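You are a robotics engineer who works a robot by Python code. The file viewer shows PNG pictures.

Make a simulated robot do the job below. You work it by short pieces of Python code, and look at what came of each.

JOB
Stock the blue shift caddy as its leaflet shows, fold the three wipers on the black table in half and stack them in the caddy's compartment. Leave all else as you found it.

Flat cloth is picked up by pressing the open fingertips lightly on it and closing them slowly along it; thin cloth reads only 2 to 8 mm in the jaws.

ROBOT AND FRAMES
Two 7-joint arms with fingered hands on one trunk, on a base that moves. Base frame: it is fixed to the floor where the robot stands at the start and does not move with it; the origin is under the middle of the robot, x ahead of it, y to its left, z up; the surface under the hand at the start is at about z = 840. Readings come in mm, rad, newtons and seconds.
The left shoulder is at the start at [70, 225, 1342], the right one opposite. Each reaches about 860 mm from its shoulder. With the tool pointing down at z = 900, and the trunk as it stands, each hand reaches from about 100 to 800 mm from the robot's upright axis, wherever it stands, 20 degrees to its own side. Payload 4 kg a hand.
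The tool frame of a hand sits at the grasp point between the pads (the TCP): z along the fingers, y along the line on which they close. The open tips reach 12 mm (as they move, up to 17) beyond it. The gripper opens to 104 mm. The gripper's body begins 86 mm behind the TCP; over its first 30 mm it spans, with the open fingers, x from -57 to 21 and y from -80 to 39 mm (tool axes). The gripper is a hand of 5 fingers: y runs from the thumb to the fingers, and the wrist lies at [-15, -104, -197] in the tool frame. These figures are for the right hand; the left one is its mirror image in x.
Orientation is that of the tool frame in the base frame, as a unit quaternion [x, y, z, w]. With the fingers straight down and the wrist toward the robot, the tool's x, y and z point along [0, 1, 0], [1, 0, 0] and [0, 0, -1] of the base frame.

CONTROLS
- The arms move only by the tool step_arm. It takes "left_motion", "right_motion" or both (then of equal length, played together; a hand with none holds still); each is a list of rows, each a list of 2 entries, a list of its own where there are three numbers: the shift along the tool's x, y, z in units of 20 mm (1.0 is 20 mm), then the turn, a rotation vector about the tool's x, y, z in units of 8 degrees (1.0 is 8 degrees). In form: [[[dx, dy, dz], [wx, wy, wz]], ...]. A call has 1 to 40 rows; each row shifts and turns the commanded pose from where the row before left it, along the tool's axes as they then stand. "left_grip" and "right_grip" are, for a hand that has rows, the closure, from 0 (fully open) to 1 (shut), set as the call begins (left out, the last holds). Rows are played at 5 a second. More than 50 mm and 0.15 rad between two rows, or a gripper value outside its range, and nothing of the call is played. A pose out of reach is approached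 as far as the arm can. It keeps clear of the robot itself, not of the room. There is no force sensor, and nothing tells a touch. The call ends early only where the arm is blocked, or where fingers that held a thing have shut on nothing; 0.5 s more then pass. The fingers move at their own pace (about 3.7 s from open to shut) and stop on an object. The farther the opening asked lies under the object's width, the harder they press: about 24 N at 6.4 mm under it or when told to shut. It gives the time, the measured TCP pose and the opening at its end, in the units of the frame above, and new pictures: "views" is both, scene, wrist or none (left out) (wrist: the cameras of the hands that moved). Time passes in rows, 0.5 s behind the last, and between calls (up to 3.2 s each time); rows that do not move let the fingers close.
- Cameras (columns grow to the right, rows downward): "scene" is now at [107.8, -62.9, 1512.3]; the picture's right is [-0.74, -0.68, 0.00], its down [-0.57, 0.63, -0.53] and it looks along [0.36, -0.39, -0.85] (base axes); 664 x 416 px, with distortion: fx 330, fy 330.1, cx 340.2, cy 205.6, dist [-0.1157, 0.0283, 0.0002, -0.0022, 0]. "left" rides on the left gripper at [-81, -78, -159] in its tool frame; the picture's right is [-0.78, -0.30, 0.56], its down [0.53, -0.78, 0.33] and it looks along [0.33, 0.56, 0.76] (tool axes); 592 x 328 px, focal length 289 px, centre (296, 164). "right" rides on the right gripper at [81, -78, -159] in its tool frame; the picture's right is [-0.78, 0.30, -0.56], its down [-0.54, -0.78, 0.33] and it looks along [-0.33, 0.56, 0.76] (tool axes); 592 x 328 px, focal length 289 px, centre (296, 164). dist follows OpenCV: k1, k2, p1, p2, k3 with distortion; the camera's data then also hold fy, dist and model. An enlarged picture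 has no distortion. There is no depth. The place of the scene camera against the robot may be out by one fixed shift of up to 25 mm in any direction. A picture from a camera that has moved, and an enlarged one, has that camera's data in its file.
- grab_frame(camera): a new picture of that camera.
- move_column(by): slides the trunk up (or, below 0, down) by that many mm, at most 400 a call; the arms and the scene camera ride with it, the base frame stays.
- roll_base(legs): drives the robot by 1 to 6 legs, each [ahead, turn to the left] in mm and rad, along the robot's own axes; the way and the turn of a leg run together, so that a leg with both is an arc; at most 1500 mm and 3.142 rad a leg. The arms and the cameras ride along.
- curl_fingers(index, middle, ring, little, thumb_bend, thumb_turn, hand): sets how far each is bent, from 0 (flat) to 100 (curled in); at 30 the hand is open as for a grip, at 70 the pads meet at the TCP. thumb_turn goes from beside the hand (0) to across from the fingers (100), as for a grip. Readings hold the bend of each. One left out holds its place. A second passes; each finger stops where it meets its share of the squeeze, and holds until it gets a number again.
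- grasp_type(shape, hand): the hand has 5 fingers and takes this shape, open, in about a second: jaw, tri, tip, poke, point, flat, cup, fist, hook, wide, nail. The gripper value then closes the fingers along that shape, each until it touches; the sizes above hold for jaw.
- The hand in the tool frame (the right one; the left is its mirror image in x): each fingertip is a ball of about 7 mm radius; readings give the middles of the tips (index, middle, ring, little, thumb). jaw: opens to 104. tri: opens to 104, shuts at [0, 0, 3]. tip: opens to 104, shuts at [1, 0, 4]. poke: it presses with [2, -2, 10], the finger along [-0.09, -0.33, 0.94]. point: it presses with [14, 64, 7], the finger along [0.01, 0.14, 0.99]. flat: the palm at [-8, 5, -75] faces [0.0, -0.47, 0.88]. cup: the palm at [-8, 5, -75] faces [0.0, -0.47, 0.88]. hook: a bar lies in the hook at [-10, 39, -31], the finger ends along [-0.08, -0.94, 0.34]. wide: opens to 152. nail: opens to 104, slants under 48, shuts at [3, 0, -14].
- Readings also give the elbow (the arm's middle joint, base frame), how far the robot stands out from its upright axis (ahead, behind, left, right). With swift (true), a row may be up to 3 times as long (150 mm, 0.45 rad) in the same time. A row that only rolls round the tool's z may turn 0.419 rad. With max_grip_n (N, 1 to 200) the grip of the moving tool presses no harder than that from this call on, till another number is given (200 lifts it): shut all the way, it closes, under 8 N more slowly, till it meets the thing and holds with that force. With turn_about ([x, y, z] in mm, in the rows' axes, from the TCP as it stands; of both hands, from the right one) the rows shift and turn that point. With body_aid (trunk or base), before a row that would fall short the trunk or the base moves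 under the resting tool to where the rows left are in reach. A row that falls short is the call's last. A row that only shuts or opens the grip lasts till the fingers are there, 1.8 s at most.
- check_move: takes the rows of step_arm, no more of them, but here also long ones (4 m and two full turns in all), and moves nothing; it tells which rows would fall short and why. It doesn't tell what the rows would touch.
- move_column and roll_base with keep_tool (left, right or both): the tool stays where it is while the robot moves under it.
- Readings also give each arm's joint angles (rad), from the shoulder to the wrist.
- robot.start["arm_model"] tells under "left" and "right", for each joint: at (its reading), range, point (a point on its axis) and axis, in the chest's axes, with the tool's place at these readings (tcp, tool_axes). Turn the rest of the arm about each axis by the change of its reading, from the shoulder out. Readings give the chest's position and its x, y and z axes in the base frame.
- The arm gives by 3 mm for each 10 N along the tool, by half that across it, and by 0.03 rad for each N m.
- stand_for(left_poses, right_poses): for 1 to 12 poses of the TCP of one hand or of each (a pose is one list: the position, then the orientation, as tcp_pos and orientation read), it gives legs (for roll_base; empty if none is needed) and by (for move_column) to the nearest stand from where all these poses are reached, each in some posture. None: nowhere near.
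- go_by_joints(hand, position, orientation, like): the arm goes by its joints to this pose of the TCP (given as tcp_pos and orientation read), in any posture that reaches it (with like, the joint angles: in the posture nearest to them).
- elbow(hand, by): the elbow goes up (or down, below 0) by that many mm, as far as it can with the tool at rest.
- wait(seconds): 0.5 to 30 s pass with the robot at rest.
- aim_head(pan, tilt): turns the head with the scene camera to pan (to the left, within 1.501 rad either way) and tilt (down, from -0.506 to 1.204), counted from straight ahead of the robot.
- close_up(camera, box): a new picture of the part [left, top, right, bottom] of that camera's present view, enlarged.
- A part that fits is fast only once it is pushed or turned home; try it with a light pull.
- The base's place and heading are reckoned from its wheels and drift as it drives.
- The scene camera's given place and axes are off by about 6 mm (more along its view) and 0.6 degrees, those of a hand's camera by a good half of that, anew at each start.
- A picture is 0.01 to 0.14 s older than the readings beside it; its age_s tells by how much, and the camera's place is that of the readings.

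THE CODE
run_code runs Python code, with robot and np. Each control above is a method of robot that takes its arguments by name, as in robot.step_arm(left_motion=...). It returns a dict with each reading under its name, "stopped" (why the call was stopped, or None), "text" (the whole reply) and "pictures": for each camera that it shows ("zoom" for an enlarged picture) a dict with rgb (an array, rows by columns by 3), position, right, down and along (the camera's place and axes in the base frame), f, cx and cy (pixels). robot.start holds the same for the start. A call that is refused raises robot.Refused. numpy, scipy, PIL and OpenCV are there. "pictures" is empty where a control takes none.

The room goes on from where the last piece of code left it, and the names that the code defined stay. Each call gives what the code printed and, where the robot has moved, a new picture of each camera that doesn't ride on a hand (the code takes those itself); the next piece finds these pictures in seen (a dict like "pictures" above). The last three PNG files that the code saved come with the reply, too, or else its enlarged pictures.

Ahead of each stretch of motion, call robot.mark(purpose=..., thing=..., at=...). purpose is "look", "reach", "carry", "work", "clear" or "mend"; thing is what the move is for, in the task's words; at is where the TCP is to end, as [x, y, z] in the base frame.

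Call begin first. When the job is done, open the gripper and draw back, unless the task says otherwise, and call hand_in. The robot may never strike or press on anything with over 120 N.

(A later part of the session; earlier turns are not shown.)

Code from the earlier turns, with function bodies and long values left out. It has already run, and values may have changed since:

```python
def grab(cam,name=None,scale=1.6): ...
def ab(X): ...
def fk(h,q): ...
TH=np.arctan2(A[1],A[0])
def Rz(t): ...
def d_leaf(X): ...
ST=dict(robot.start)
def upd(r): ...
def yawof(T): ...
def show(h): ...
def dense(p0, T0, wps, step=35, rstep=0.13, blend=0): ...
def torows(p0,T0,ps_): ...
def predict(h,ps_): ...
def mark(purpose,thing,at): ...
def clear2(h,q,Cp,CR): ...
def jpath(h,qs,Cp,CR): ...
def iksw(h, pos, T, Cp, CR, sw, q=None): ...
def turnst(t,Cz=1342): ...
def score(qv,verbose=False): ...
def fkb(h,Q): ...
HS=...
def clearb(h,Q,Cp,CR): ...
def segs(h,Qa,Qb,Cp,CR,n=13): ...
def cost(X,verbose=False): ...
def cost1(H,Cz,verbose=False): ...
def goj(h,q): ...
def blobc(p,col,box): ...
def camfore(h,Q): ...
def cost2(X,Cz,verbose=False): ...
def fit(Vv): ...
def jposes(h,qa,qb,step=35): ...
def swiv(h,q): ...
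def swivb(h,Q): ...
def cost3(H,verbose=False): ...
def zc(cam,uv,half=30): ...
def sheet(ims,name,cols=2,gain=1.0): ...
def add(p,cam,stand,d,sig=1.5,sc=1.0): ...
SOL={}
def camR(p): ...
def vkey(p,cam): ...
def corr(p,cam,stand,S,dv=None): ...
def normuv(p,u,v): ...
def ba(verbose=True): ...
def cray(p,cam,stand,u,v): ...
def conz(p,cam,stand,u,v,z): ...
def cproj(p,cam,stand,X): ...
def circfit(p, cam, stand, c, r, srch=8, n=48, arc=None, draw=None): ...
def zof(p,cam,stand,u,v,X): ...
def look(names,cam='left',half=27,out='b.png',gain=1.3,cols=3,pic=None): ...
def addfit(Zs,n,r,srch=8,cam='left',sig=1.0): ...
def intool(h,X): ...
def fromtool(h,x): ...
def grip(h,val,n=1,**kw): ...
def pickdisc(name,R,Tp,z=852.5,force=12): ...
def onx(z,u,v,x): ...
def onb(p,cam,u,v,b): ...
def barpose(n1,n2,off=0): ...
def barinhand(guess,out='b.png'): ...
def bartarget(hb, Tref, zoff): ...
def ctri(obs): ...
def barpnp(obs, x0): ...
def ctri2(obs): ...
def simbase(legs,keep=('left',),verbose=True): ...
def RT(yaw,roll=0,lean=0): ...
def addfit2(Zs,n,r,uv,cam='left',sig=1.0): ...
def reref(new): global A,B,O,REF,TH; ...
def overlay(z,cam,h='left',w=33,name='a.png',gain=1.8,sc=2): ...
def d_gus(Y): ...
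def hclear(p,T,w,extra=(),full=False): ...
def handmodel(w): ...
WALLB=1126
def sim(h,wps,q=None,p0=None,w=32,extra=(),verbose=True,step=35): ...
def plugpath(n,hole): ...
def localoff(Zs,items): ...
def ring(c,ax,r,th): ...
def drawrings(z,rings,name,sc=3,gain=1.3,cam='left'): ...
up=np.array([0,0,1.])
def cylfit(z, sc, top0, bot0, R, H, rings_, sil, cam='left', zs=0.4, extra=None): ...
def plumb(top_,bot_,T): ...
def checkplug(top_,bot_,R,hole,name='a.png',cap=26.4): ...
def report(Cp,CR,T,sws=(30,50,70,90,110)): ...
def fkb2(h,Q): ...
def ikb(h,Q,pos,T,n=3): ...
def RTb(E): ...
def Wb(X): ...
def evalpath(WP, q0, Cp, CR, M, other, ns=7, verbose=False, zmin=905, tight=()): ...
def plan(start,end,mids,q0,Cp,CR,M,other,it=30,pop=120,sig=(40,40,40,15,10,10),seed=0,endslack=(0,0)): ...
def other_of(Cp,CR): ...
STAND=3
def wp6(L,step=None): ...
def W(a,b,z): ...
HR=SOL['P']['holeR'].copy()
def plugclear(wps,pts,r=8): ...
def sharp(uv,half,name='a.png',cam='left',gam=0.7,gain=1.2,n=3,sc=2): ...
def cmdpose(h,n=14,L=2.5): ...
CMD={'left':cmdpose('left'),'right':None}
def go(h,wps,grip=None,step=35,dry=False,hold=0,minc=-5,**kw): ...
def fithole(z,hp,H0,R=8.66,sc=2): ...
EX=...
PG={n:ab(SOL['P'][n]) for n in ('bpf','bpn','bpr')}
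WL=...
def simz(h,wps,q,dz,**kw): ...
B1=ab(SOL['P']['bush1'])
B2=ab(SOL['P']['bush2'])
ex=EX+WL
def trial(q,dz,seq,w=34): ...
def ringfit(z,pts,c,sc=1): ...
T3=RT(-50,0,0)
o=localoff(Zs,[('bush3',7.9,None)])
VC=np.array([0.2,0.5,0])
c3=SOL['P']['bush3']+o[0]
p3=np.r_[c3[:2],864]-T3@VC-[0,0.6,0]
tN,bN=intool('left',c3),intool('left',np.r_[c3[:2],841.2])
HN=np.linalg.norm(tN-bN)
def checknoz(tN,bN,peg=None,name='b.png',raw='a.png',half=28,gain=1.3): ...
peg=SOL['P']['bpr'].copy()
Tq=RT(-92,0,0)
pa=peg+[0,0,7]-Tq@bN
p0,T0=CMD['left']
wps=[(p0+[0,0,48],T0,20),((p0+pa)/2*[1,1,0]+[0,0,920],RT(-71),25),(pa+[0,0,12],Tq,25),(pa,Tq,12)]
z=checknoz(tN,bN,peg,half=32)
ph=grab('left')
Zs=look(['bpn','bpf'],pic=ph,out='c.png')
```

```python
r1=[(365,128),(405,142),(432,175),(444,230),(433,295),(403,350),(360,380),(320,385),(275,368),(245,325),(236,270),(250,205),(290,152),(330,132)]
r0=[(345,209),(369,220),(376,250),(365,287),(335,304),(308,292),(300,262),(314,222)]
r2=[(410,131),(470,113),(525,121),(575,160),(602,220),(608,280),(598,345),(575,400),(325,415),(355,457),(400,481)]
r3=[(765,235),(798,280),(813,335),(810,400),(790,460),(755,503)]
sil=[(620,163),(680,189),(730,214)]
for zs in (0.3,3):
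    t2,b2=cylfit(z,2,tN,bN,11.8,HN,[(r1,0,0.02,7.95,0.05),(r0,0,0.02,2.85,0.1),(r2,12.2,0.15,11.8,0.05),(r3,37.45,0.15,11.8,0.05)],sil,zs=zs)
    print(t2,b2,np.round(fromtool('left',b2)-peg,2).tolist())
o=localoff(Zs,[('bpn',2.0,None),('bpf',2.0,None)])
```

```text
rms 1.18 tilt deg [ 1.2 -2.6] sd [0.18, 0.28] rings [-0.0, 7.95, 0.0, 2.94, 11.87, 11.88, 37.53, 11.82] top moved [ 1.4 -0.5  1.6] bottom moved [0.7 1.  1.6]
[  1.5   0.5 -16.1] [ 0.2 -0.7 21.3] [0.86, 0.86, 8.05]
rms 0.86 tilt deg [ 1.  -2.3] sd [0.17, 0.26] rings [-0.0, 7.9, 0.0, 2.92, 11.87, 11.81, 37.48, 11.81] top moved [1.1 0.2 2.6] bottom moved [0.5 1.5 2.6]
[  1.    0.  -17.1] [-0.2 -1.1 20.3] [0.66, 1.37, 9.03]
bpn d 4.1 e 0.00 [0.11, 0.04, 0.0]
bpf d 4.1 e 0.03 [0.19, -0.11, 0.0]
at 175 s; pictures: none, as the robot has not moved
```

```python
tN=np.array([1.2,0.2,-16.7]); bN=np.array([0.0,-0.95,20.7])
p0,T0=CMD['left']; Tp=plumb(tN,bN,T0); pegl=peg+[0.1,-0.1,0]
r=go('left',[(pegl+[0,0,3]-Tp@bN,Tp,3),(pegl-[0,0,10]-Tp@bN,Tp,3.3)],minc=-10)
print(ST['left_fingertips'])
z=checknoz(tN,bN,peg,half=32,raw=None)
```

```text
predict left 7 rows; leaflet (20, 'cam') wall (115, 'fing') err 0 elbow [ 281.  618. 1282.] [1.31, 0.78, -2.1, 1.3, 1.6, -0.16, -0.09]
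left abz [291.9 958.1 881.1] yaw -91.9 tilt 2.3 w 15.6 q [1.28, 0.8, -2.03, 1.3, 1.58, -0.2, -0.11] ((28, 'cam'), (116, 'fing'), array([ 280.,  612., 1276.])) chest z 1355.3
meas-cmd [0.5, 0.6, 0.2]
[[-8.0, 11.5, 4.6], [8.8, 12.7, 2.6], [24.7, -4.2, -66.0], [37.2, -5.1, -70.4], [-0.6, -18.0, 2.9]]
bottom-peg [0.56, 0.58, -9.77] tilt [ 0.1 -0.2]
at 178 s; pictures: scene, b.png
```

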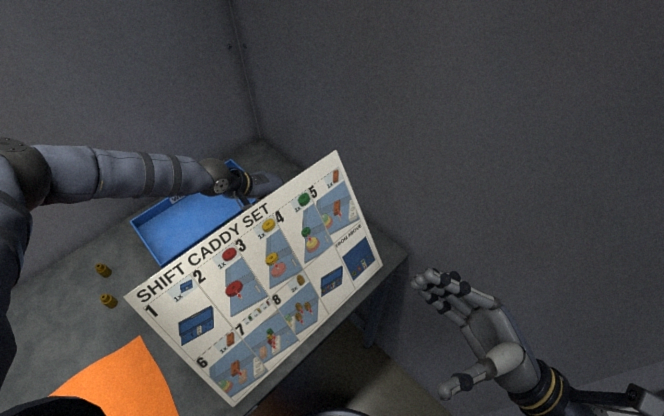

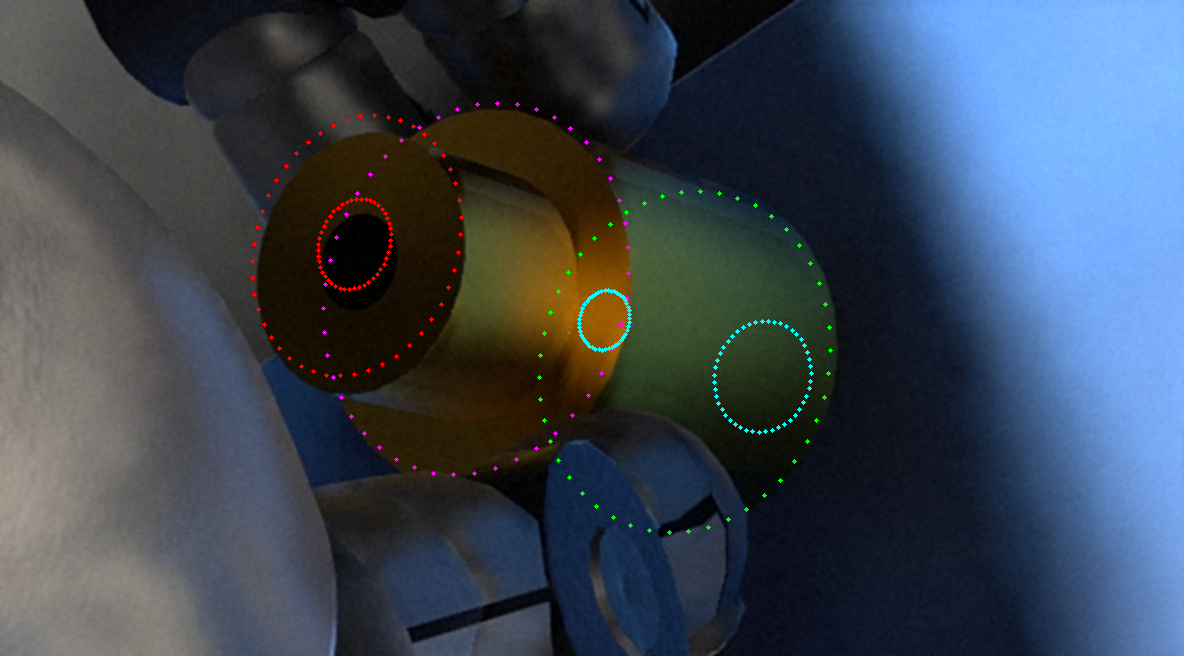

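```python
p0,T0=CMD['left']
r=go('left',[(p0+[-0.2,-0.3,-12.6],T0,3.2)],minc=-10)
print(ST['left_fingertips'])
z=checknoz(tN,bN,peg,half=32,raw=None)
```

```text
predict left 4 rows; leaflet (29, 'cam') wall (114, 'fing') err 0 elbow [ 277.  616. 1266.] [1.24, 0.78, -2.01, 1.26, 1.62, -0.18, -0.16]
left abz [291.2 958.9 871.4] yaw -91.9 tilt 2.3 w 15.8 q [1.24, 0.78, -2.0, 1.26, 1.62, -0.2, -0.17] ((32, 'cam'), (115, 'fing'), array([ 276.,  614., 1267.])) chest z 1355.4
meas-cmd [-0.2, 0.4, 3.1]
[[-8.0, 11.5, 4.6], [8.8, 12.7, 2.6], [24.7, -4.2, -66.0], [37.2, -5.1, -70.4], [-0.6, -18.0, 2.9]]
bottom-peg [-0.34, 0.08, -19.47] tilt [ 0.1 -0.2]
at 179 s; pictures: scene, b.png
```

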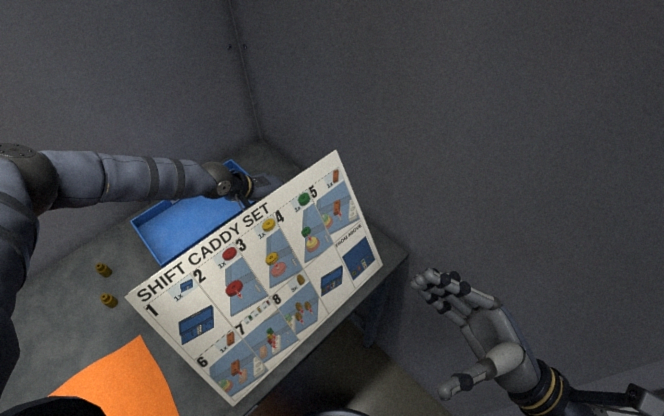

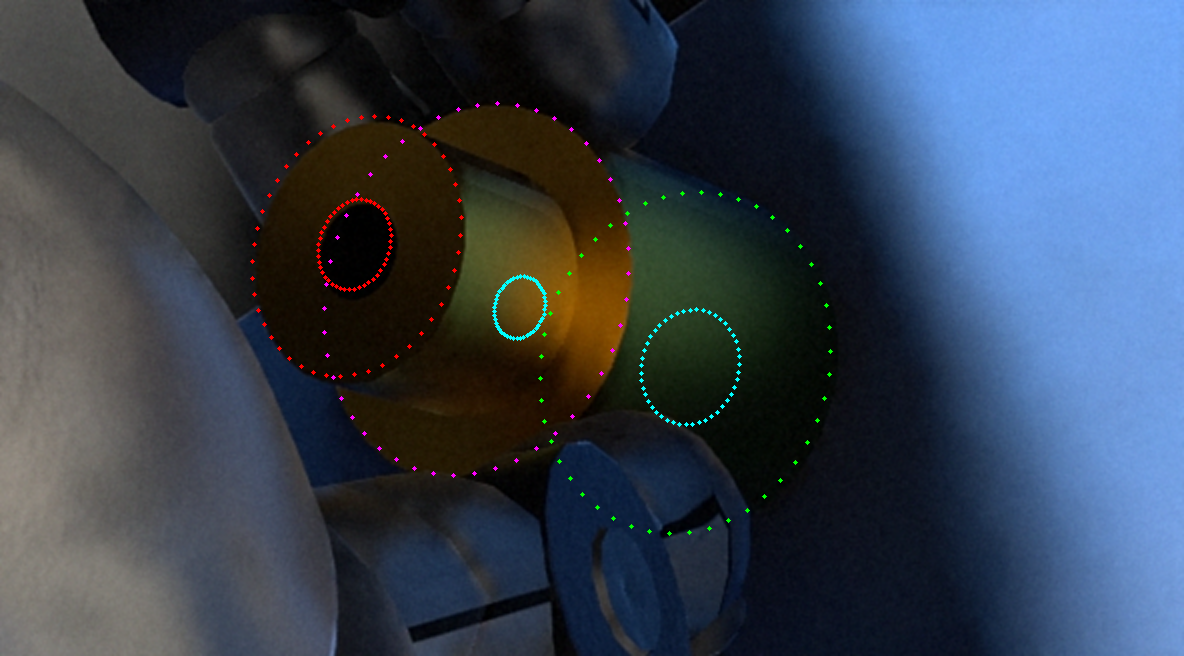

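```python
mark('clear','brass nozzle',W(330,880,960))
p0,T0=CMD['left']
r=go('left',[(p0+[0,0,2.5],T0)],grip=1-34/104,hold=3,minc=-10)
print(ST['left_fingertips'])
zA=sharp(cproj(grab('left'),'left',STAND,np.r_[peg[:2],870])[0],30,name='a.png',gam=0.6,gain=1.3)
p0,T0=CMD['left']
r=go('left',[(p0+[0,0,45],T0,18)]+wp6([[335,880,975,-80,0,0]]),minc=-10)
ph=grab('left','b.png',2.0)
print(robot.start.get('stands out'), ST['stands out'])
```

```text
predict left 4 rows; leaflet (33, 'cam') wall (114, 'fing') err 0 elbow [ 276.  614. 1266.] [1.23, 0.78, -2.0, 1.26, 1.63, -0.19, -0.18]
left abz [291.9 959.4 871.2] yaw -91.9 tilt 2.4 w 34.0 q [1.24, 0.78, -2.01, 1.26, 1.61, -0.19, -0.15] ((32, 'cam'), (114, 'fing'), array([ 277.,  615., 1268.])) chest z 1355.3
meas-cmd [0.2, -0.3, 0.4]
[[-9.0, 23.1, 4.1], [9.0, 23.1, 3.2], [24.8, -6.6, -58.0], [36.3, -9.0, -65.2], [-0.2, -24.7, 3.1]]
predict left 7 rows; leaflet (9, 'cam') wall (114, 'fing') err 0 elbow [ 295.  513. 1336.] [1.51, 1.13, -2.07, 1.63, 1.32, -0.38, 0.26]
left abz [335.5 879.7 975.8] yaw -79.7 tilt 0.2 w 34.2 q [1.49, 1.14, -2.04, 1.63, 1.31, -0.39, 0.26] ((54, 'cam'), (194, 'fing'), array([ 295.,  510., 1333.])) chest z 1354.9
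meas-cmd [0.5, 0.1, 0.8]
[660.0, 270.0, 310.0, 520.0] [620.0, 270.0, 590.0, 360.0]
at 182 s; pictures: scene, a.png, b.png
```

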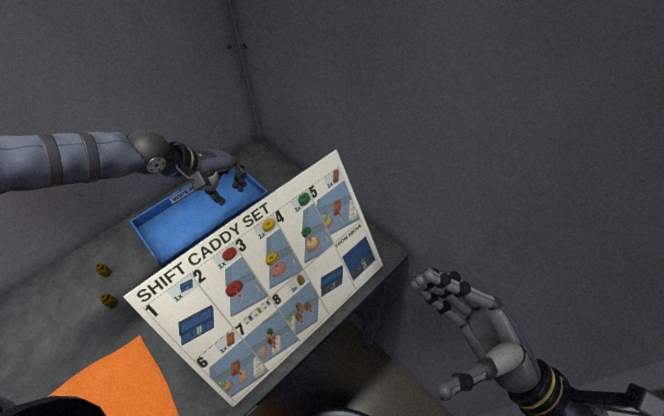

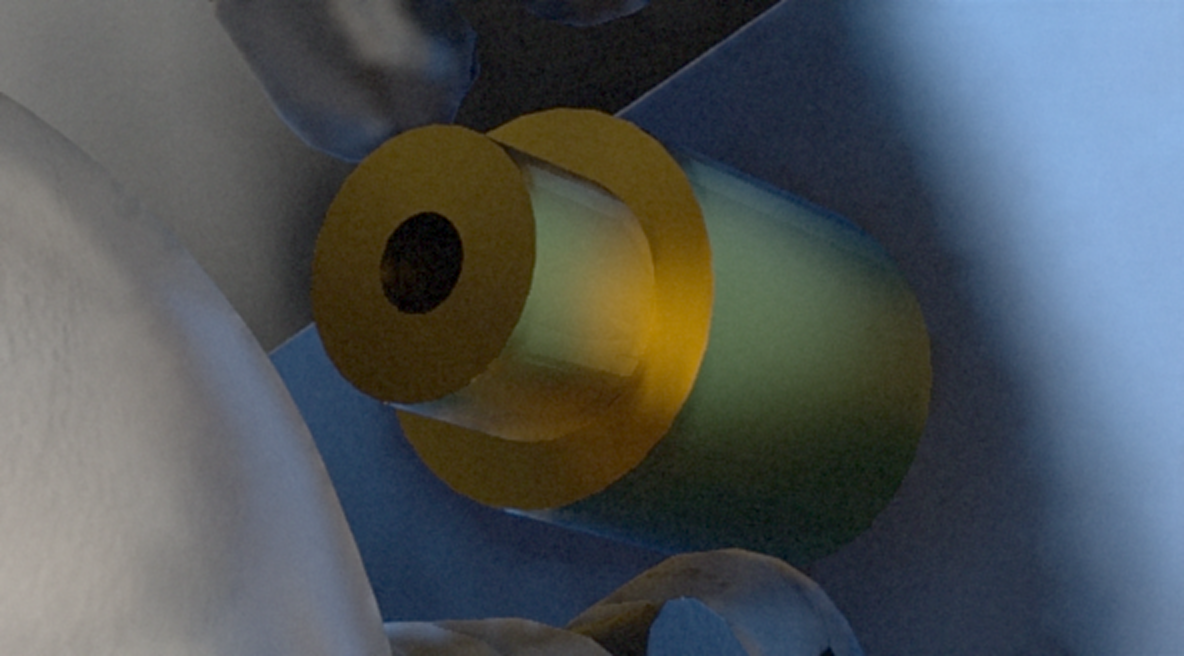

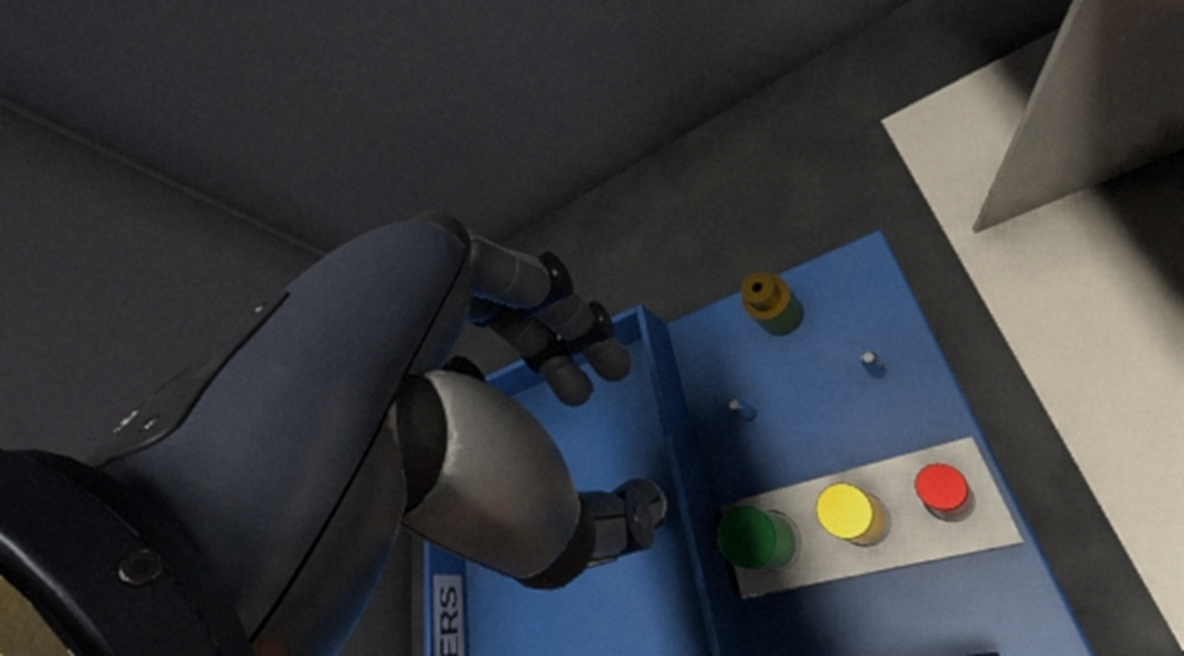

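```python
def tri2(obs):
    M_=np.zeros((3,3));v=np.zeros(3)
    for o_,d in obs: Pm=np.eye(3)-np.outer(d,d)/(d@d); M_+=Pm; v+=Pm@o_
    return np.linalg.solve(M_,v)
def topz(z,n,zs,r):
    out=[]
    for zz in zs:
        c,r2,e=circfit(z,'left',STAND,np.r_[SOL['P'][n][:2],zz],r,14); out.append((zz,np.round(c[:2]-SOL['P'][n][:2],1).tolist(),round(2*r2,2),round(e,2)))
    return out
print(topz(zA,'bpr',[886,887,888,889],7.9))
Zs=look([('n',np.r_[peg[:2],887]),'bpn',('rp',np.r_[HR[:2],900]),('yp',np.r_[SOL['P']['holeY'][:2],900])],pic=ph,out='a.png',cols=2)
print(topz(Zs['n'],'bpr',[886,887,888,889],7.9))
print(topz(Zs['rp'],'holeR',[899,900,901],7.9)); print(topz(Zs['yp'],'holeY',[899,900,901],9.3))
print(HS)
```

```text
[(886, [0.2, -1.2], np.float64(16.07), np.float64(0.03)), (887, [-0.2, -0.5], np.float64(15.95), np.float64(0.03)), (888, [-0.5, 0.3], np.float64(15.84), np.float64(0.03)), (889, [-0.9, 1.0], np.float64(15.72), np.float64(0.03))]
[(886, [0.3, -0.6], np.float64(15.95), np.float64(0.05)), (887, [0.3, 0.0], np.float64(15.89), np.float64(0.05)), (888, [0.3, 0.6], np.float64(15.83), np.float64(0.06)), (889, [0.3, 1.2], np.float64(15.75), np.float64(0.05))]
[(899, [-0.7, 0.2], np.float64(15.37), np.float64(0.07)), (900, [-0.7, 0.7], np.float64(15.77), np.float64(0.02)), (901, [-0.7, 0.5], np.float64(15.28), np.float64(0.07))]
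[(899, [-0.1, 0.2], np.float64(19.18), np.float64(0.06)), (900, [-0.2, 0.4], np.float64(19.08), np.float64(0.07)), (901, [-0.4, 0.6], np.float64(19.02), np.float64(0.06))]
[[ -15.  -71. -153.   42.]
 [ -17.  -40. -115.   42.]
 [ -17.    0.  -85.   40.]
 [  86.  -86. -170.   24.]
 [  40.  -85. -170.   15.]
 [   0.  -55.  -60.   18.]
 [   0.  -62.    3.   10.]
 [   6.   64.    3.   10.]
 [ -28.   64.    3.   10.]
 [ -48.   62.  -19.   10.]
 [  10.   65.  -40.   10.]
 [ -48.   60.  -50.   10.]]
at 182 s; pictures: a.png
```

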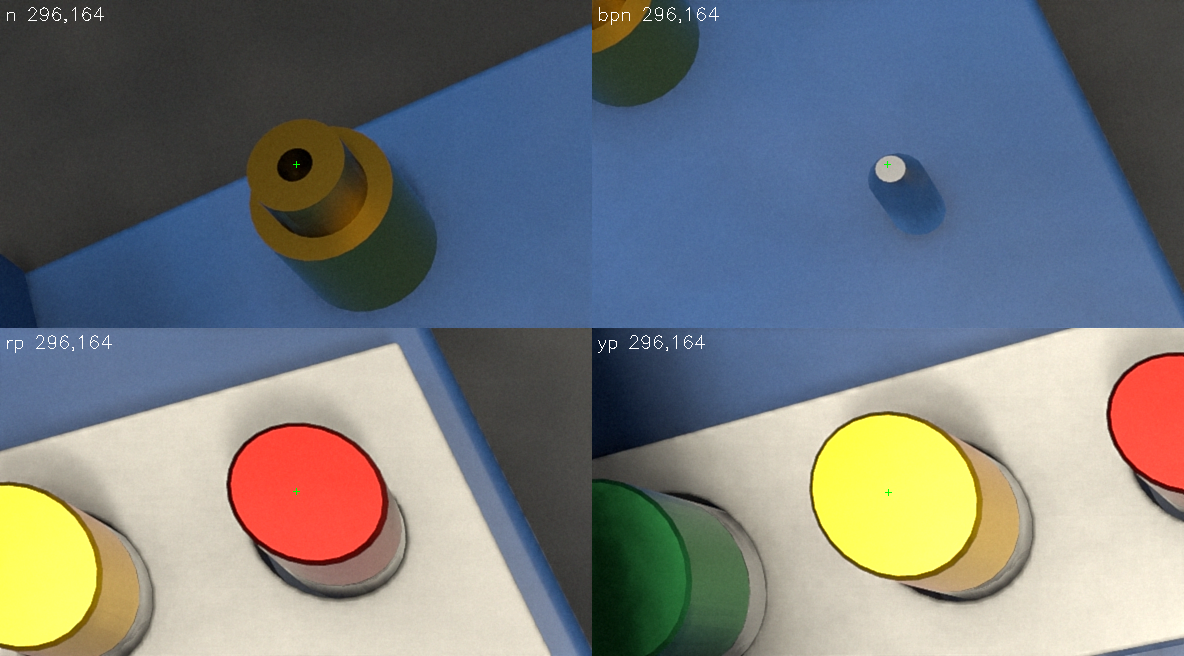

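```python
def armgeo(h,stand,tcp,yaw,lean=0,roll=0,sws=np.arange(0,241,10)):
    # table coords (a,b,z) are left-handed; work in (a,-b,z)
    sx=1 if h=='left' else -1; a0,b0,psi,zc_=stand; Rc=Rz(np.radians(psi)); S=np.array([a0,-b0,zc_])+Rc@[69.8,225*sx,0]
    T=Rz(-TH)@RT(yaw,roll,lean); p=np.array([tcp[0],-tcp[1],tcp[2]]); Wr=p+T@[15*sx,-104,-197]; d=np.linalg.norm(Wr-S)
    if d>632: return None
    u=(Wr-S)/d; x=(330.6**2-310.7**2+d*d)/(2*d); rad=np.sqrt(330.6**2-x*x); dn=np.array([0,0,-1.]); dn-=u*(dn@u); dn/=np.linalg.norm(dn); out=np.cross(u,dn)*sx
    sw=np.radians(sws)[:,None]; E=S+x*u+rad*(np.cos(sw)*dn+np.sin(sw)*out)
    t1=np.linspace(0,1,6)[None,:,None]; t2=np.linspace(0.1,1,10)[None,:,None]
    Z=np.concatenate([S+t1*(E[:,None]-S),E[:,None]+t2*(Wr-E[:,None])],1)*[1,-1,1]; r=np.r_[[64]*6,56-12*np.linspace(0.1,1,10)]
    dl=(d_leaf(Z.reshape(-1,3)).reshape(len(E),-1)-r).min(1); dw=(WALLB-Z[...,1]-r).min(1)
    hx=T@np.array([0,0.4667,0.8844]); f=(Wr-E)/310.7; bend=np.degrees(np.arccos(f@hx))
    return dl,dw,bend,d
res=[]
for a0 in (-190,-160,-130):
  for b0 in (620,660,700,740,780):
    for psi in (-20,-10,0,10,20):
      for zc_ in (1380,1410,1440):
        for nm,poses in (('far',[(385,942,1000),(450,942,960),(500,942,885)]),('near',[(500,942,1000),(435,942,960),(385,942,885)])):
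          for yaw in (0,20,35):
            g=[armgeo('right',(a0,b0,psi,zc_),p_,yaw) for p_ in poses]; gl=[armgeo('left',(a0,b0,psi,zc_),(p_[0],718,p_[2]),-yaw) for p_ in poses]
            if any(x is None for x in g+gl): continue
            m=np.min([np.minimum(x[0],x[1]) for x in g],0); k=m.argmax(); res.append((round(m[k]),a0,b0,psi,zc_,nm,yaw,k*10,round(m[9]),round(m[12]),[round(x[2][k]) for x in g],[round(x[3]) for x in g],round(max(x[3] for x in gl))))
for a0 in (-190,-160,-130):
    for nm in ('far','near'):
        for x in sorted([x for x in res if x[1]==a0 and x[5]==nm],key=lambda x:-x[9])[:5]: print(x)
```

```text
(73, -190, 700, -10, 1380, 'far', 0, np.int64(180), -97, -71, [4, 7, 24], [478, 554, 632], 602)
(73, -190, 740, -10, 1380, 'far', 0, np.int64(180), -116, -86, [4, 7, 24], [478, 554, 631], 589)
(97, -190, 740, 0, 1380, 'far', 0, np.int64(180), -131, -99, [11, 1, 10], [441, 517, 596], 625)
(57, -190, 780, 0, 1410, 'far', 0, np.int64(180), -141, -105, [12, 3, 13], [457, 533, 613], 629)
(57, -190, 780, 0, 1380, 'far', 0, np.int64(180), -147, -111, [11, 3, 11], [444, 519, 598], 614)
(47, -190, 620, -10, 1440, 'near', 0, np.int64(190), 0, 22, [24, 12, 11], [616, 576, 578], 611)
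(49, -190, 620, -10, 1410, 'near', 0, np.int64(190), -6, 12, [24, 12, 12], [605, 562, 559], 600)
(55, -190, 620, -10, 1410, 'near', 20, np.int64(190), -3, 8, [36, 25, 22], [622, 579, 576], 593)
(48, -190, 660, -10, 1440, 'near', 0, np.int64(190), -10, 5, [22, 9, 9], [610, 571, 572], 593)
(40, -190, 660, -20, 1380, 'near', 0, np.int64(190), -12, 4, [34, 16, 9], [628, 580, 570], 532)
(90, -160, 620, -10, 1410, 'far', 0, np.int64(190), -55, -39, [15, 12, 21], [475, 549, 629], 628)
(101, -160, 620, -10, 1380, 'far', 0, np.int64(190), -62, -44, [15, 12, 18], [462, 536, 614], 613)
(86, -160, 620, -10, 1380, 'far', 20, np.int64(190), -66, -52, [24, 24, 32], [481, 554, 630], 605)
(97, -160, 660, -10, 1410, 'far', 0, np.int64(180), -82, -60, [10, 4, 17], [468, 543, 623], 610)
(102, -160, 660, -10, 1380, 'far', 0, np.int64(180), -89, -66, [9, 4, 14], [455, 530, 608], 594)
(44, -160, 620, -20, 1440, 'near', 0, np.int64(190), 0, 20, [28, 13, 10], [626, 585, 586], 551)
(46, -160, 620, -20, 1410, 'near', 0, np.int64(190), -6, 19, [26, 13, 11], [615, 572, 568], 538)
(51, -160, 620, -20, 1410, 'near', 20, np.int64(190), -3, 16, [40, 26, 22], [632, 589, 584], 531)
(46, -160, 660, -20, 1440, 'near', 0, np.int64(190), -1, 12, [25, 11, 8], [620, 580, 580], 532)
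(68, -160, 620, -10, 1440, 'near', 35, np.int64(190), 3, 8, [42, 32, 29], [626, 587, 589], 584)
(89, -130, 620, -20, 1380, 'far', 0, np.int64(190), -58, -40, [14, 12, 21], [471, 546, 623], 556)
(102, -130, 620, -10, 1440, 'far', 0, np.int64(180), -60, -46, [16, 7, 14], [464, 538, 621], 623)
(102, -130, 620, -10, 1410, 'far', 0, np.int64(180), -67, -52, [15, 7, 11], [449, 523, 604], 607)
(102, -130, 620, -10, 1380, 'far', 0, np.int64(180), -74, -56, [13, 6, 10], [435, 510, 588], 591)
(90, -130, 620, -10, 1410, 'far', 20, np.int64(180), -72, -60, [18, 17, 25], [468, 541, 620], 599)
(52, -130, 620, -20, 1440, 'near', 0, np.int64(190), 1, 13, [19, 11, 13], [598, 560, 563], 528)
(59, -130, 620, -20, 1440, 'near', 20, np.int64(200), 1, 9, [34, 27, 26], [615, 577, 579], 520)
(53, -130, 620, -20, 1410, 'near', 0, np.int64(190), -11, -1, [19, 11, 14], [587, 545, 544], 515)
(68, -130, 620, -20, 1410, 'near', 35, np.int64(200), -6, -1, [46, 37, 34], [624, 582, 579], 510)
(60, -130, 620, -20, 1410, 'near', 20, np.int64(200), -13, -6, [34, 28, 27], [604, 563, 561], 507)
at 182 s; pictures: none, as the robot has not moved
```

```python
import itertools
res=[]
sws=np.arange(90,146,5)
for a0,b0,psi,zc_ in itertools.product((-190,-160,-130,-100),(540,580,620,660,700),(-40,-30,-20,-10,0),(1380,1410,1440)):
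    for nm,poses in (('far',[(380,935,1000),(450,935,960),(500,935,890)]),('near',[(505,935,1000),(440,935,960),(390,935,890)])):
        gl=[armgeo('left',(a0,b0,psi,zc_),(p_[0],718,p_[2]),-25,sws=sws) for p_ in poses]
        if any(x is None for x in gl): continue
        for yaw in (-30,-15,0,15):
            g=[armgeo('right',(a0,b0,psi,zc_),p_,yaw,sws=sws) for p_ in poses]
            if any(x is None for x in g): continue
            m=np.min([np.minimum(x[0],x[1]) for x in g],0); k=m.argmax()
            res.append((int(m[8]),a0,b0,psi,zc_,nm,yaw,m[::2].astype(int).tolist(),[int(x[2][8]) for x in g],[int(x[3]) for x in g],int(max(x[3] for x in gl))))
for a0 in (-190,-160,-130,-100):
    for nm in ('far','near'):
        for x in sorted([x for x in res if x[1]==a0 and x[5]==nm and max(x[9])<622],key=lambda x:-x[0])[:4]: print(x)
```

```text
(45, -190, 660, -10, 1440, 'near', -30, [13, 23, 32, 39, 45, 50], [40, 37, 35], [617, 576, 574], 593)
(44, -190, 660, -10, 1410, 'near', -30, [7, 9, 17, 28, 44, 51], [42, 40, 37], [606, 562, 556], 581)
(44, -190, 700, -10, 1440, 'near', -30, [6, 10, 17, 29, 44, 52], [42, 40, 37], [618, 578, 575], 580)
(43, -190, 620, -10, 1440, 'near', -30, [10, 20, 30, 36, 43, 48], [39, 35, 32], [619, 578, 575], 608)
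(25, -160, 580, -10, 1380, 'far', -30, [-14, -14, -7, 5, 25, 50], [42, 37, 33], [458, 538, 613], 620)
(9, -160, 580, -10, 1380, 'far', -15, [-25, -26, -20, -8, 9, 33], [33, 29, 26], [458, 536, 611], 620)
(7, -160, 620, -10, 1380, 'far', -30, [-39, -37, -29, -13, 7, 33], [45, 40, 34], [453, 533, 609], 603)
(-1, -160, 580, -10, 1380, 'far', 0, [-32, -34, -29, -18, -1, 20], [25, 23, 24], [466, 543, 617], 620)
(50, -160, 620, -10, 1440, 'near', -30, [13, 24, 30, 40, 50, 56], [38, 36, 34], [591, 552, 552], 584)
(46, -160, 580, -10, 1410, 'near', -30, [4, 16, 28, 38, 46, 53], [38, 36, 34], [584, 542, 538], 591)
(46, -160, 580, -10, 1440, 'near', -30, [10, 21, 31, 39, 46, 53], [36, 34, 31], [595, 557, 556], 602)
(45, -160, 580, 0, 1410, 'near', -30, [6, 17, 21, 30, 45, 59], [37, 37, 36], [548, 509, 508], 629)
(34, -130, 540, -10, 1380, 'far', -30, [1, 0, 5, 16, 34, 58], [40, 36, 30], [441, 519, 594], 619)
(21, -130, 540, -10, 1380, 'far', -15, [-5, -8, -4, 5, 21, 43], [31, 27, 23], [443, 520, 594], 619)
(21, -130, 580, -10, 1440, 'far', -30, [-13, -14, -8, 3, 21, 45], [41, 35, 28], [460, 540, 619], 630)
(17, -130, 580, -10, 1410, 'far', -30, [-20, -21, -14, -2, 17, 42], [42, 37, 30], [445, 525, 603], 613)
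(52, -130, 540, 0, 1410, 'near', -30, [3, 17, 31, 40, 52, 60], [35, 35, 35], [530, 493, 495], 626)
(52, -130, 580, -10, 1440, 'near', -30, [11, 24, 33, 43, 52, 59], [36, 35, 34], [568, 531, 534], 579)
(48, -130, 540, -10, 1440, 'near', -30, [8, 20, 31, 40, 48, 55], [34, 32, 30], [576, 539, 542], 600)
(47, -130, 540, -10, 1410, 'near', -30, [3, 15, 28, 38, 47, 55], [36, 34, 33], [564, 524, 523], 589)
(41, -100, 540, -20, 1410, 'far', -30, [11, 9, 13, 24, 41, 63], [39, 34, 29], [463, 541, 618], 579)
(38, -100, 540, -20, 1380, 'far', -30, [4, 3, 8, 20, 38, 61], [40, 36, 30], [450, 528, 603], 563)
(29, -100, 540, -10, 1440, 'far', -30, [5, 1, 4, 14, 29, 51], [40, 33, 26], [445, 523, 602], 629)
(27, -100, 540, -20, 1410, 'far', -15, [2, 0, 3, 12, 27, 48], [30, 26, 23], [465, 542, 618], 579)
(53, -100, 540, -10, 1440, 'near', -30, [9, 22, 34, 44, 53, 60], [34, 34, 33], [549, 515, 520], 579)
(52, -100, 540, -10, 1410, 'near', -30, [4, 17, 31, 39, 52, 59], [36, 36, 35], [537, 499, 500], 567)
(50, -100, 580, -20, 1440, 'near', -30, [11, 23, 34, 42, 50, 57], [36, 35, 33], [578, 540, 542], 520)
(49, -100, 580, -20, 1410, 'near', -30, [6, 18, 26, 36, 49, 57], [38, 37, 35], [566, 525, 523], 507)
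at 182 s; pictures: none, as the robot has not moved
```

```python
legs=[[91,0.54]]
qs,C,R=simbase(legs,keep=())
def simat(h,wps,q,C,R,qo=None,**kw):
    ho='right' if h=='left' else 'left'
    old=(ST['chest position'],ST['chest axes'],ST[ho+'_joint angles']); ST['chest position']=list(C); ST['chest axes']=R.T.tolist()
    if qo is not None: ST[ho+'_joint angles']=list(qo)
    try: return sim(h,wps,q=q,**kw)
    finally: ST['chest position'],ST['chest axes'],ST[ho+'_joint angles']=old
t_,T_,_,_=fk('left',qs['left']); print(ab(C+R@t_),yawof(R@T_))
ex=EX+WL+[(PG['bpr'][0],PG['bpr'][1],11.8,887)]
for y1,y2 in ((-50,-60),(-70,-80)):
    s_=[[*B1[:2],900,y1,0,0],[*B1[:2],864,y1,0,0],[*B1[:2],930,y1,0,0],[410,780,945,-70,0,0],[*PG['bpf'][:2],935,-80,0,0],[*PG['bpf'][:2],872,-80,0,0],[*PG['bpf'][:2],935,-80,0,0],
     [370,740,950,(y2-80)/2,0,0],[*B2[:2],920,y2,0,0],[*B2[:2],864,y2,0,0],[*B2[:2],930,y2,0,0],[330,760,955,-95,0,0],[*PG['bpn'][:2],940,-112,0,0],[*PG['bpn'][:2],872,-112,0,0]]
    simat('left',wp6(s_),qs['left'],C,R,w=34,extra=ex); print()
```

```text
stand [-192.3  668.7 1354.9] -25.9 {'left': ([1.49, 1.14, -2.04, 1.63, 1.31, -0.39, 0.26], 112, [67.0, 52.0, 118.0, 324.0]), 'right': ([-0.59, 0.22, 0.02, 2.27, 2.12, -1.02, 0.03], 23, [80.0, 78.0, 218.0, 76.0])}
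[457.6 598.4 975.8] -49.062512670481624
[464. 564. 900.] err 0 hand 74 arm leaf/wall/other/body [218. 139. 306. 325.] sw 120 [1.32, 1.08, -2.07, 1.43, 1.61, -0.2, -0.09]
[464. 564. 864.] err 0 hand 68 arm leaf/wall/other/body [220. 139. 306. 318.] sw 121 [1.19, 1.02, -2.0, 1.33, 1.75, -0.16, -0.25]
[464. 564. 930.] err 0 hand 72 arm leaf/wall/other/body [222. 139. 306. 321.] sw 118 [1.41, 1.12, -2.09, 1.5, 1.56, -0.26, -0.03]
[410. 780. 945.] err 0 hand 46 arm leaf/wall/other/body [157. 140. 236. 290.] sw 112 [1.44, 0.69, -2.05, 1.46, 1.44, -0.36, 0.1]
[324. 914. 935.] err 0 hand 26 arm leaf/wall/other/body [104. 165. 126. 256.] sw 108 [1.39, 0.36, -2.01, 1.38, 1.29, -0.41, 0.29]
[324. 914. 872.] err 0 hand 11 arm leaf/wall/other/body [ 84. 226. 128. 243.] sw 108 [1.27, 0.29, -2.04, 1.21, 1.32, -0.31, 0.2]
[324. 914. 935.] err 0 hand 13 arm leaf/wall/other/body [ 89. 226. 126. 246.] sw 108 [1.39, 0.36, -2.01, 1.38, 1.29, -0.41, 0.29]
[370. 740. 950.] err 0 hand 26 arm leaf/wall/other/body [106. 199. 130. 260.] sw 111 [1.45, 0.84, -2.07, 1.69, 1.14, -0.37, 0.36]
[379. 544. 920.] err 0 hand 46 arm leaf/wall/other/body [132. 199. 237. 259.] sw 124 [1.55, 1.25, -2.35, 1.74, 1.49, -0.14, -0.12]
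[379. 544. 864.] err 0 hand 85 arm leaf/wall/other/body [198. 207. 306. 272.] sw 136 [1.45, 1.09, -2.45, 1.6, 1.5, 0.06, -0.06]
[379. 544. 930.] err 0 hand 88 arm leaf/wall/other/body [198. 207. 306. 272.] sw 125 [1.63, 1.25, -2.42, 1.76, 1.5, -0.15, -0.11]
[330. 760. 955.] err 0 hand 50 arm leaf/wall/other/body [137. 193. 240. 250.] sw 113 [1.5, 0.77, -2.11, 1.65, 1.9, -0.39, -0.64]
[260. 914. 940.] err 0 hand 21 arm leaf/wall/other/body [ 98. 196. 131. 253.] sw 106 [1.38, 0.33, -1.98, 1.37, 1.97, -0.52, -0.77]
[260. 914. 872.] err 0 hand 17 arm leaf/wall/other/body [ 76. 234. 132. 237.] sw 102 [1.21, 0.27, -1.94, 1.18, 2.0, -0.51, -0.93]

[464. 564. 900.] err 0 hand 73 arm leaf/wall/other/body [223. 105. 306. 323.] sw 110 [1.11, 1.07, -1.72, 1.27, 2.2, -0.5, -1.07]
[464. 564. 864.] err 0 hand 60 arm leaf/wall/other/body [228. 105. 306. 315.] sw 110 [1.0, 1.0, -1.67, 1.16, 2.28, -0.49, -1.19]
[464. 564. 930.] err 0 hand 65 arm leaf/wall/other/body [234. 105. 306. 318.] sw 110 [1.19, 1.11, -1.76, 1.34, 2.14, -0.52, -0.98]
[410. 780. 945.] err 0 hand 46 arm leaf/wall/other/body [159. 108. 236. 290.] sw 116 [1.49, 0.67, -2.13, 1.46, 1.48, -0.31, 0.12]
[324. 914. 935.] err 0 hand 26 arm leaf/wall/other/body [105. 165. 126. 257.] sw 112 [1.43, 0.34, -2.09, 1.38, 1.31, -0.36, 0.33]
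[324. 914. 872.] err 0 hand 11 arm leaf/wall/other/body [ 86. 226. 128. 244.] sw 113 [1.3, 0.27, -2.12, 1.21, 1.35, -0.27, 0.24]
[324. 914. 935.] err 0 hand 13 arm leaf/wall/other/body [ 91. 226. 126. 248.] sw 112 [1.43, 0.34, -2.09, 1.38, 1.31, -0.36, 0.33]
[370. 740. 950.] err 0 hand 26 arm leaf/wall/other/body [108. 180. 132. 260.] sw 116 [1.52, 0.8, -2.16, 1.63, 1.65, -0.3, -0.23]
[379. 544. 920.] err 0 hand 46 arm leaf/wall/other/body [149. 171. 260. 273.] sw 115 [1.21, 1.26, -1.89, 1.6, 2.18, -0.46, -1.15]
[379. 544. 864.] err 0 hand 77 arm leaf/wall/other/body [227. 171. 306. 302.] sw 118 [1.04, 1.17, -1.82, 1.45, 2.34, -0.41, -1.36]
[379. 544. 930.] err 0 hand 81 arm leaf/wall/other/body [227. 171. 306. 293.] sw 114 [1.25, 1.28, -1.91, 1.62, 2.16, -0.47, -1.12]
[330. 760. 955.] err 0 hand 48 arm leaf/wall/other/body [138. 173. 240. 258.] sw 110 [1.45, 0.79, -2.04, 1.65, 1.83, -0.43, -0.61]
[260. 914. 940.] err 0 hand 21 arm leaf/wall/other/body [ 98. 196. 131. 252.] sw 103 [1.35, 0.34, -1.93, 1.37, 1.91, -0.55, -0.74]
[260. 914. 872.] err 0 hand 17 arm leaf/wall/other/body [ 74. 234. 132. 235.] sw 99 [1.19, 0.28, -1.9, 1.18, 1.94, -0.53, -0.91]
at 182 s; pictures: none, as the robot has not moved
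```

```python
mark('reach','brass nozzle',SOL['P']['bush1']-[0,0,14])
r=upd(robot.roll_base(legs=legs)); show('left'); show('right'); CMD={'left':None,'right':None}
print(r['text'][:300])
STAND=4; SOL['stand'][4]=np.zeros(3)
ph=grab('left','a.png',2.0); ps=grab('scene')
Z4=look(['bush1','bush2','cML','cBL','peg1','pegf'],pic=ph,out='b.png',half=30)
Z4s=look(['bush1','bush2','cBL','cBR','lfTL','lfTR'],cam='scene',pic=ps,out='c.png',half=20)
```

```text
left abz [457.8 598.8 975. ] yaw -49.1 tilt 0.2 w 34.2 q [1.48, 1.14, -2.04, 1.63, 1.31, -0.39, 0.27] ((147, 'cam'), (67, 'fing'), array([ 236.,  300., 1332.])) chest z 1354.9
right abz [  19.1  844.9 1181.1] yaw -13.1 tilt 110.6 w 103.7 q [-0.6, 0.22, 0.02, 2.27, 2.12, -1.02, 0.03] ((96, 'fing'), (78, 'fore'), array([-407.,  894., 1077.])) chest z 1354.9
time_s: 184.6
left_tcp_pos: [696.2, -201.3, 975.0]
left_orientation: [0.982, 0.19, -0.001, 0.001]
left_gripper_width: 34.2
left_shape: tri
left_bend: [58.0, 58.0, 95.0, 96.0, 57.0, 100.0]
left_fingertips: [[-9.0, 23.1, 4.1], [9.5, 23.5, 2.5], [25.1, -7.1, -56.1], [37.0, -7.8, -61.7], [-0.2, -24.7, 3
bush2 out of view [444.5 343.9]
peg1 out of view [656.5 109.8]
pegf out of view [607.7  31.7]
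at 185 s; pictures: scene, a.png, b.png, c.png
```

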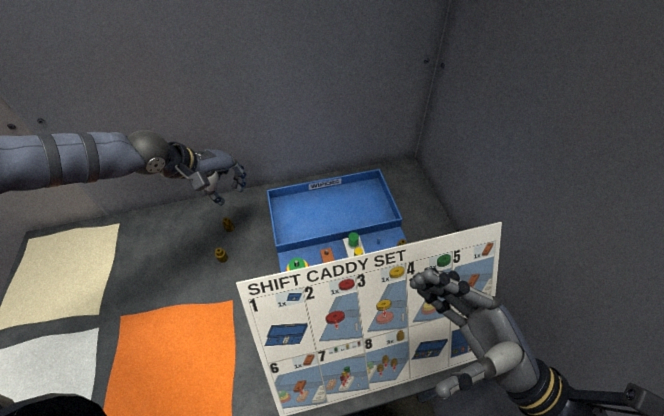

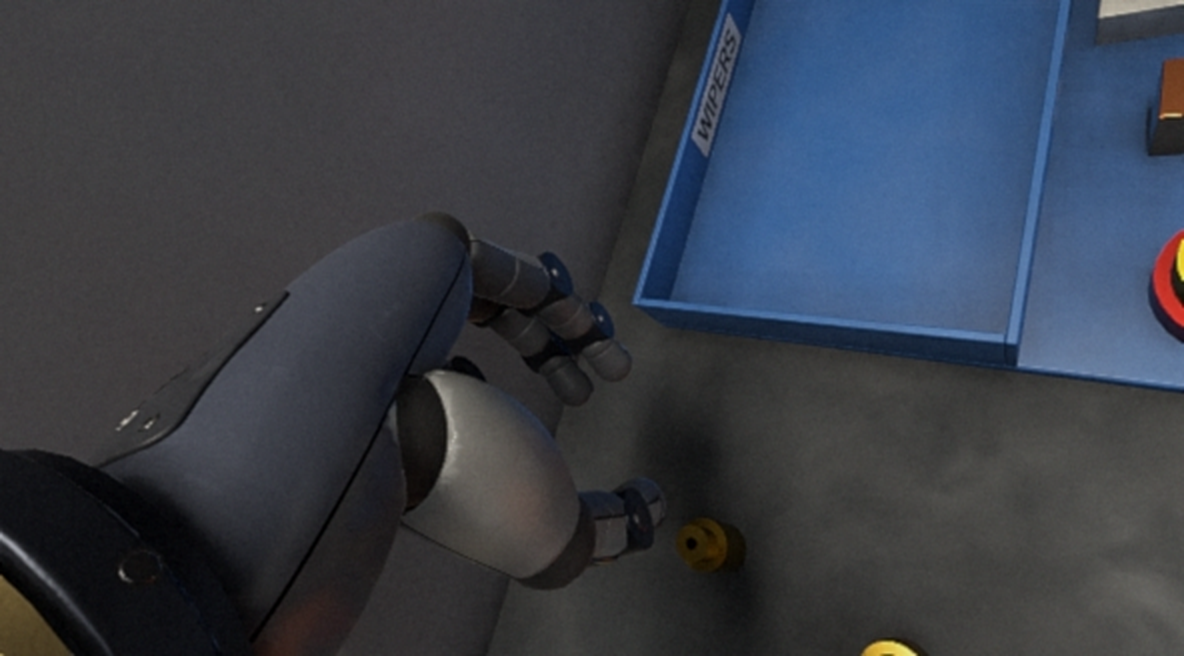

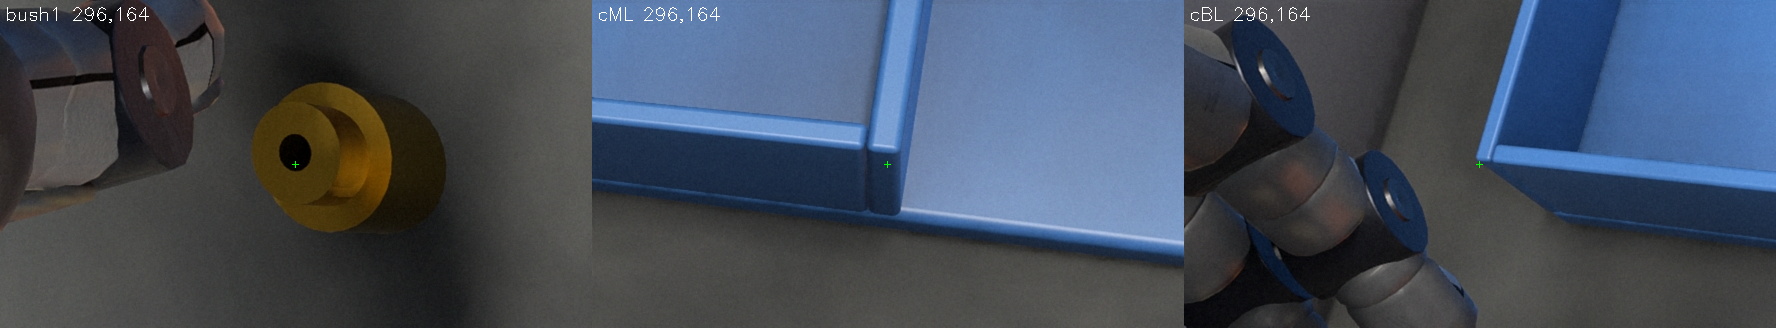

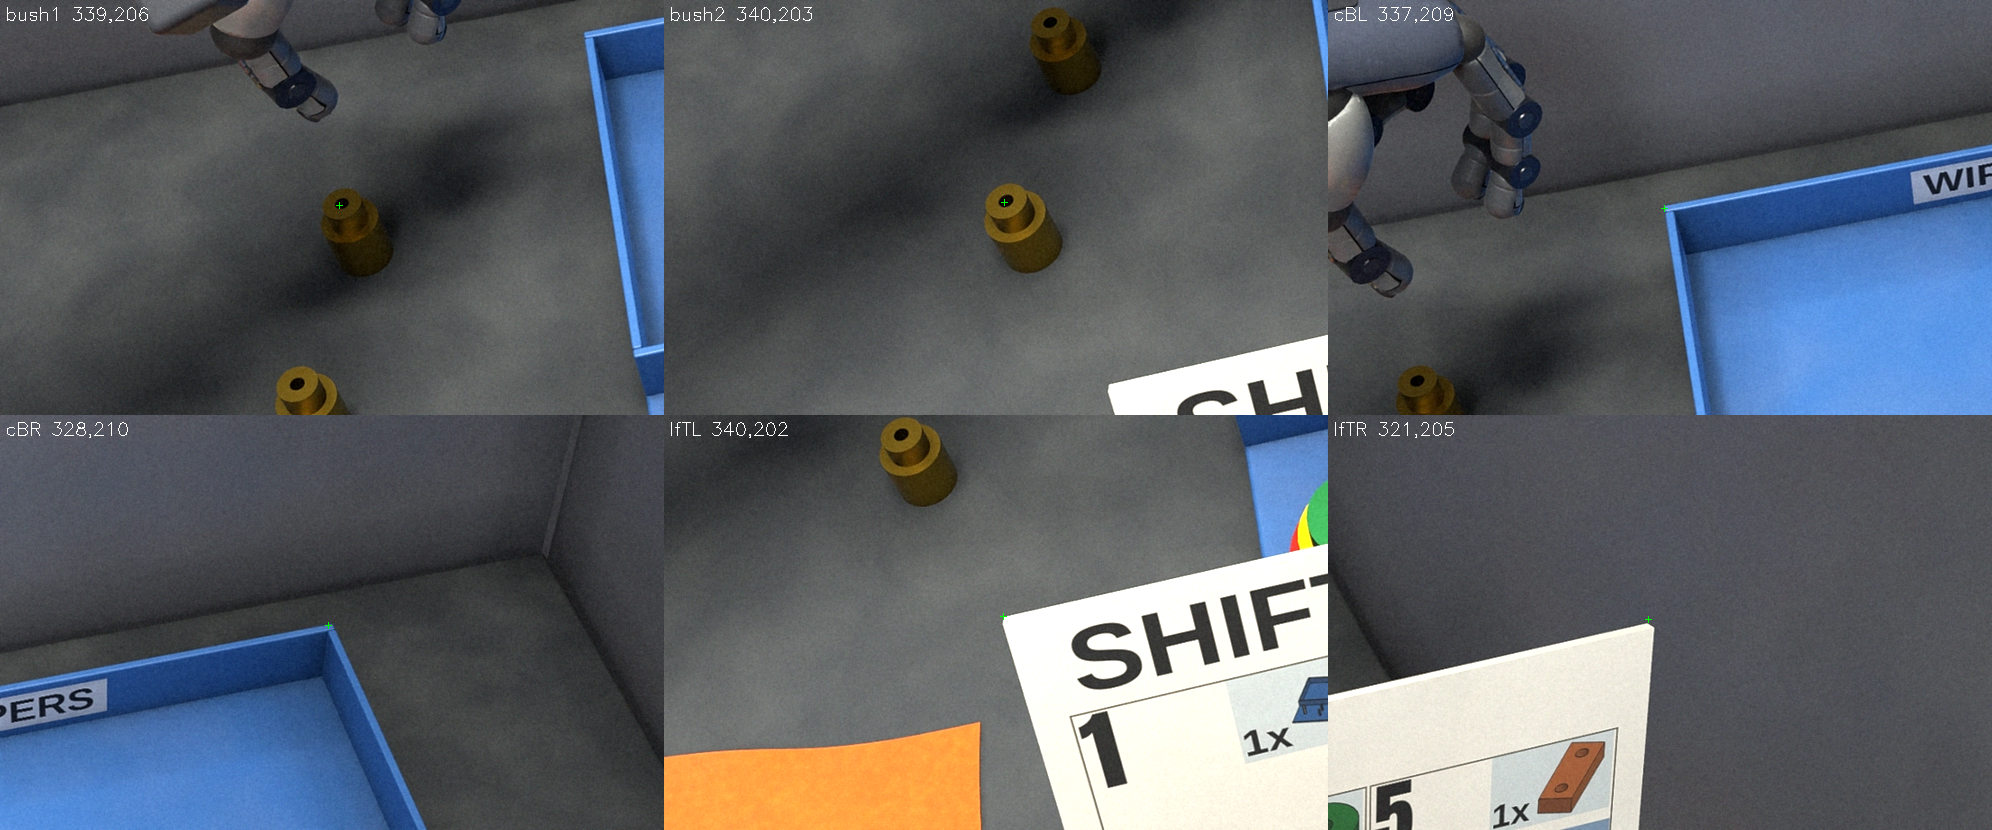

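```python
addfit2(Z4,'bush1',7.95,(295,153))
add(Z4['cBL'],'left',4,{'cBL':(294,160)},sig=2.5)
for n,uv in {'bush1':(342,204),'bush2':(342,201),'cBL':(337,208),'cBR':(330,210),'lfTL':(340,202),'lfTR':(321,209)}.items(): add(Z4s[n],'scene',4,{n:uv},sig=1.5)
ba(False); reref(4); ba(False)
print({n:ab(SOL['P'][n]).round(1).tolist() for n in ('bush1','bush2','bpf','bpn','bpr','cBL','lfTR')})
CMD['left']=cmdpose('left',L=1.5)
T1=RT(-65,0,0); c1=SOL['P']['bush1'].copy(); p1=np.r_[c1[:2],864]-T1@VC
r=go('left',[(p1+[0,0,34],T1,22)],minc=-10)
ph=grab('left'); Zs=look(['bush1'],pic=ph,half=36,gain=1.3,out='a.png')
o=localoff(Zs,[('bush1',7.9,None)])
```

```text
bush1 d 16.0 [-0.  -1.8  0. ] e 0.05 [295.5 152.3]
rms 0.33402336242364644 0.5132778015898923 [('left', 1, 'cML', np.float64(2.1)), ('left', 1, 'cBL', np.float64(2.1)), ('scene', 1, 'lfTR', np.float64(1.8)), ('scene', 1, 'lfTL', np.float64(1.6)), ('scene', 2, 'plugG', np.float64(1.5))]
cam {'left': array([-3.6,  0.8,  0.4, -3.7, -1. , -2.3]), 'right': array([-1.4, -1. , -0.2, -3.6, -3.2, -4.3]), 'scene': array([ 5.1,  6.2,  2.9, -2.1,  1.4,  1.6])} sd left [1.  0.8 1.4 1.4 1.2 1.3] stand {3: array([0., 0., 0.]), 0: array([-2.8, -2.9, 13.9]), 1: array([-1.5, -2. ,  5.7]), 2: array([-0.3, -1.8, -0.6]), 4: array([-0.6, -0.4,  2.9])}
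rms 0.3344548847457141 0.5136182559514719 [('left', 1, 'cML', np.float64(2.1)), ('left', 1, 'cBL', np.float64(2.1)), ('scene', 1, 'lfTR', np.float64(1.8)), ('scene', 1, 'lfTL', np.float64(1.6)), ('scene', 2, 'plugG', np.float64(1.5))]
cam {'left': array([-3.6,  0.9,  0.4, -3.7, -1. , -2.3]), 'right': array([-1.5, -1. , -0.2, -3.6, -3.1, -4.2]), 'scene': array([ 5.1,  6.3,  2.9, -2.1,  1.5,  1.6])} sd left [1.  0.8 1.4 1.4 1.2 1.4] stand {4: array([0., 0., 0.]), 0: array([-2.1, -2.4, 10.9]), 1: array([-0.9, -1.4,  2.5]), 2: array([ 0.3, -1.2, -3.7]), 3: array([ 0.7,  0.6, -3.3])}
{'bush1': [463.7, 564.3, 878.6], 'bush2': [379.0, 543.7, 878.6], 'bpf': [324.3, 913.7, 870.3], 'bpn': [260.3, 913.7, 870.3], 'bpr': [292.1, 958.4, 870.1], 'cBL': [532.4, 675.1, 879.2], 'lfTR': [167.8, 1050.1, 1101.5]}
cmd-meas [-0.55, -0.12, 0.48] [0.06, -0.11, -0.2] res 0.39 14
predict left 4 rows; leaflet (149, 'cam') wall (64, 'fing') err 0 elbow [ 232.  311. 1277.] [1.13, 1.08, -1.77, 1.31, 2.13, -0.42, -0.92]
left abz [463.1 564.1 897.5] yaw -64.5 tilt 0.4 w 34.2 q [1.11, 1.08, -1.74, 1.31, 2.11, -0.42, -0.9] ((181, 'cam'), (64, 'fing'), array([ 230.,  310., 1274.])) chest z 1354.9
meas-cmd [-0.2, -0.1, -0.5]
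bush1 d 16.1 e 0.04 [-0.54, 0.51, 0.0]
at 186 s; pictures: scene, a.png
```

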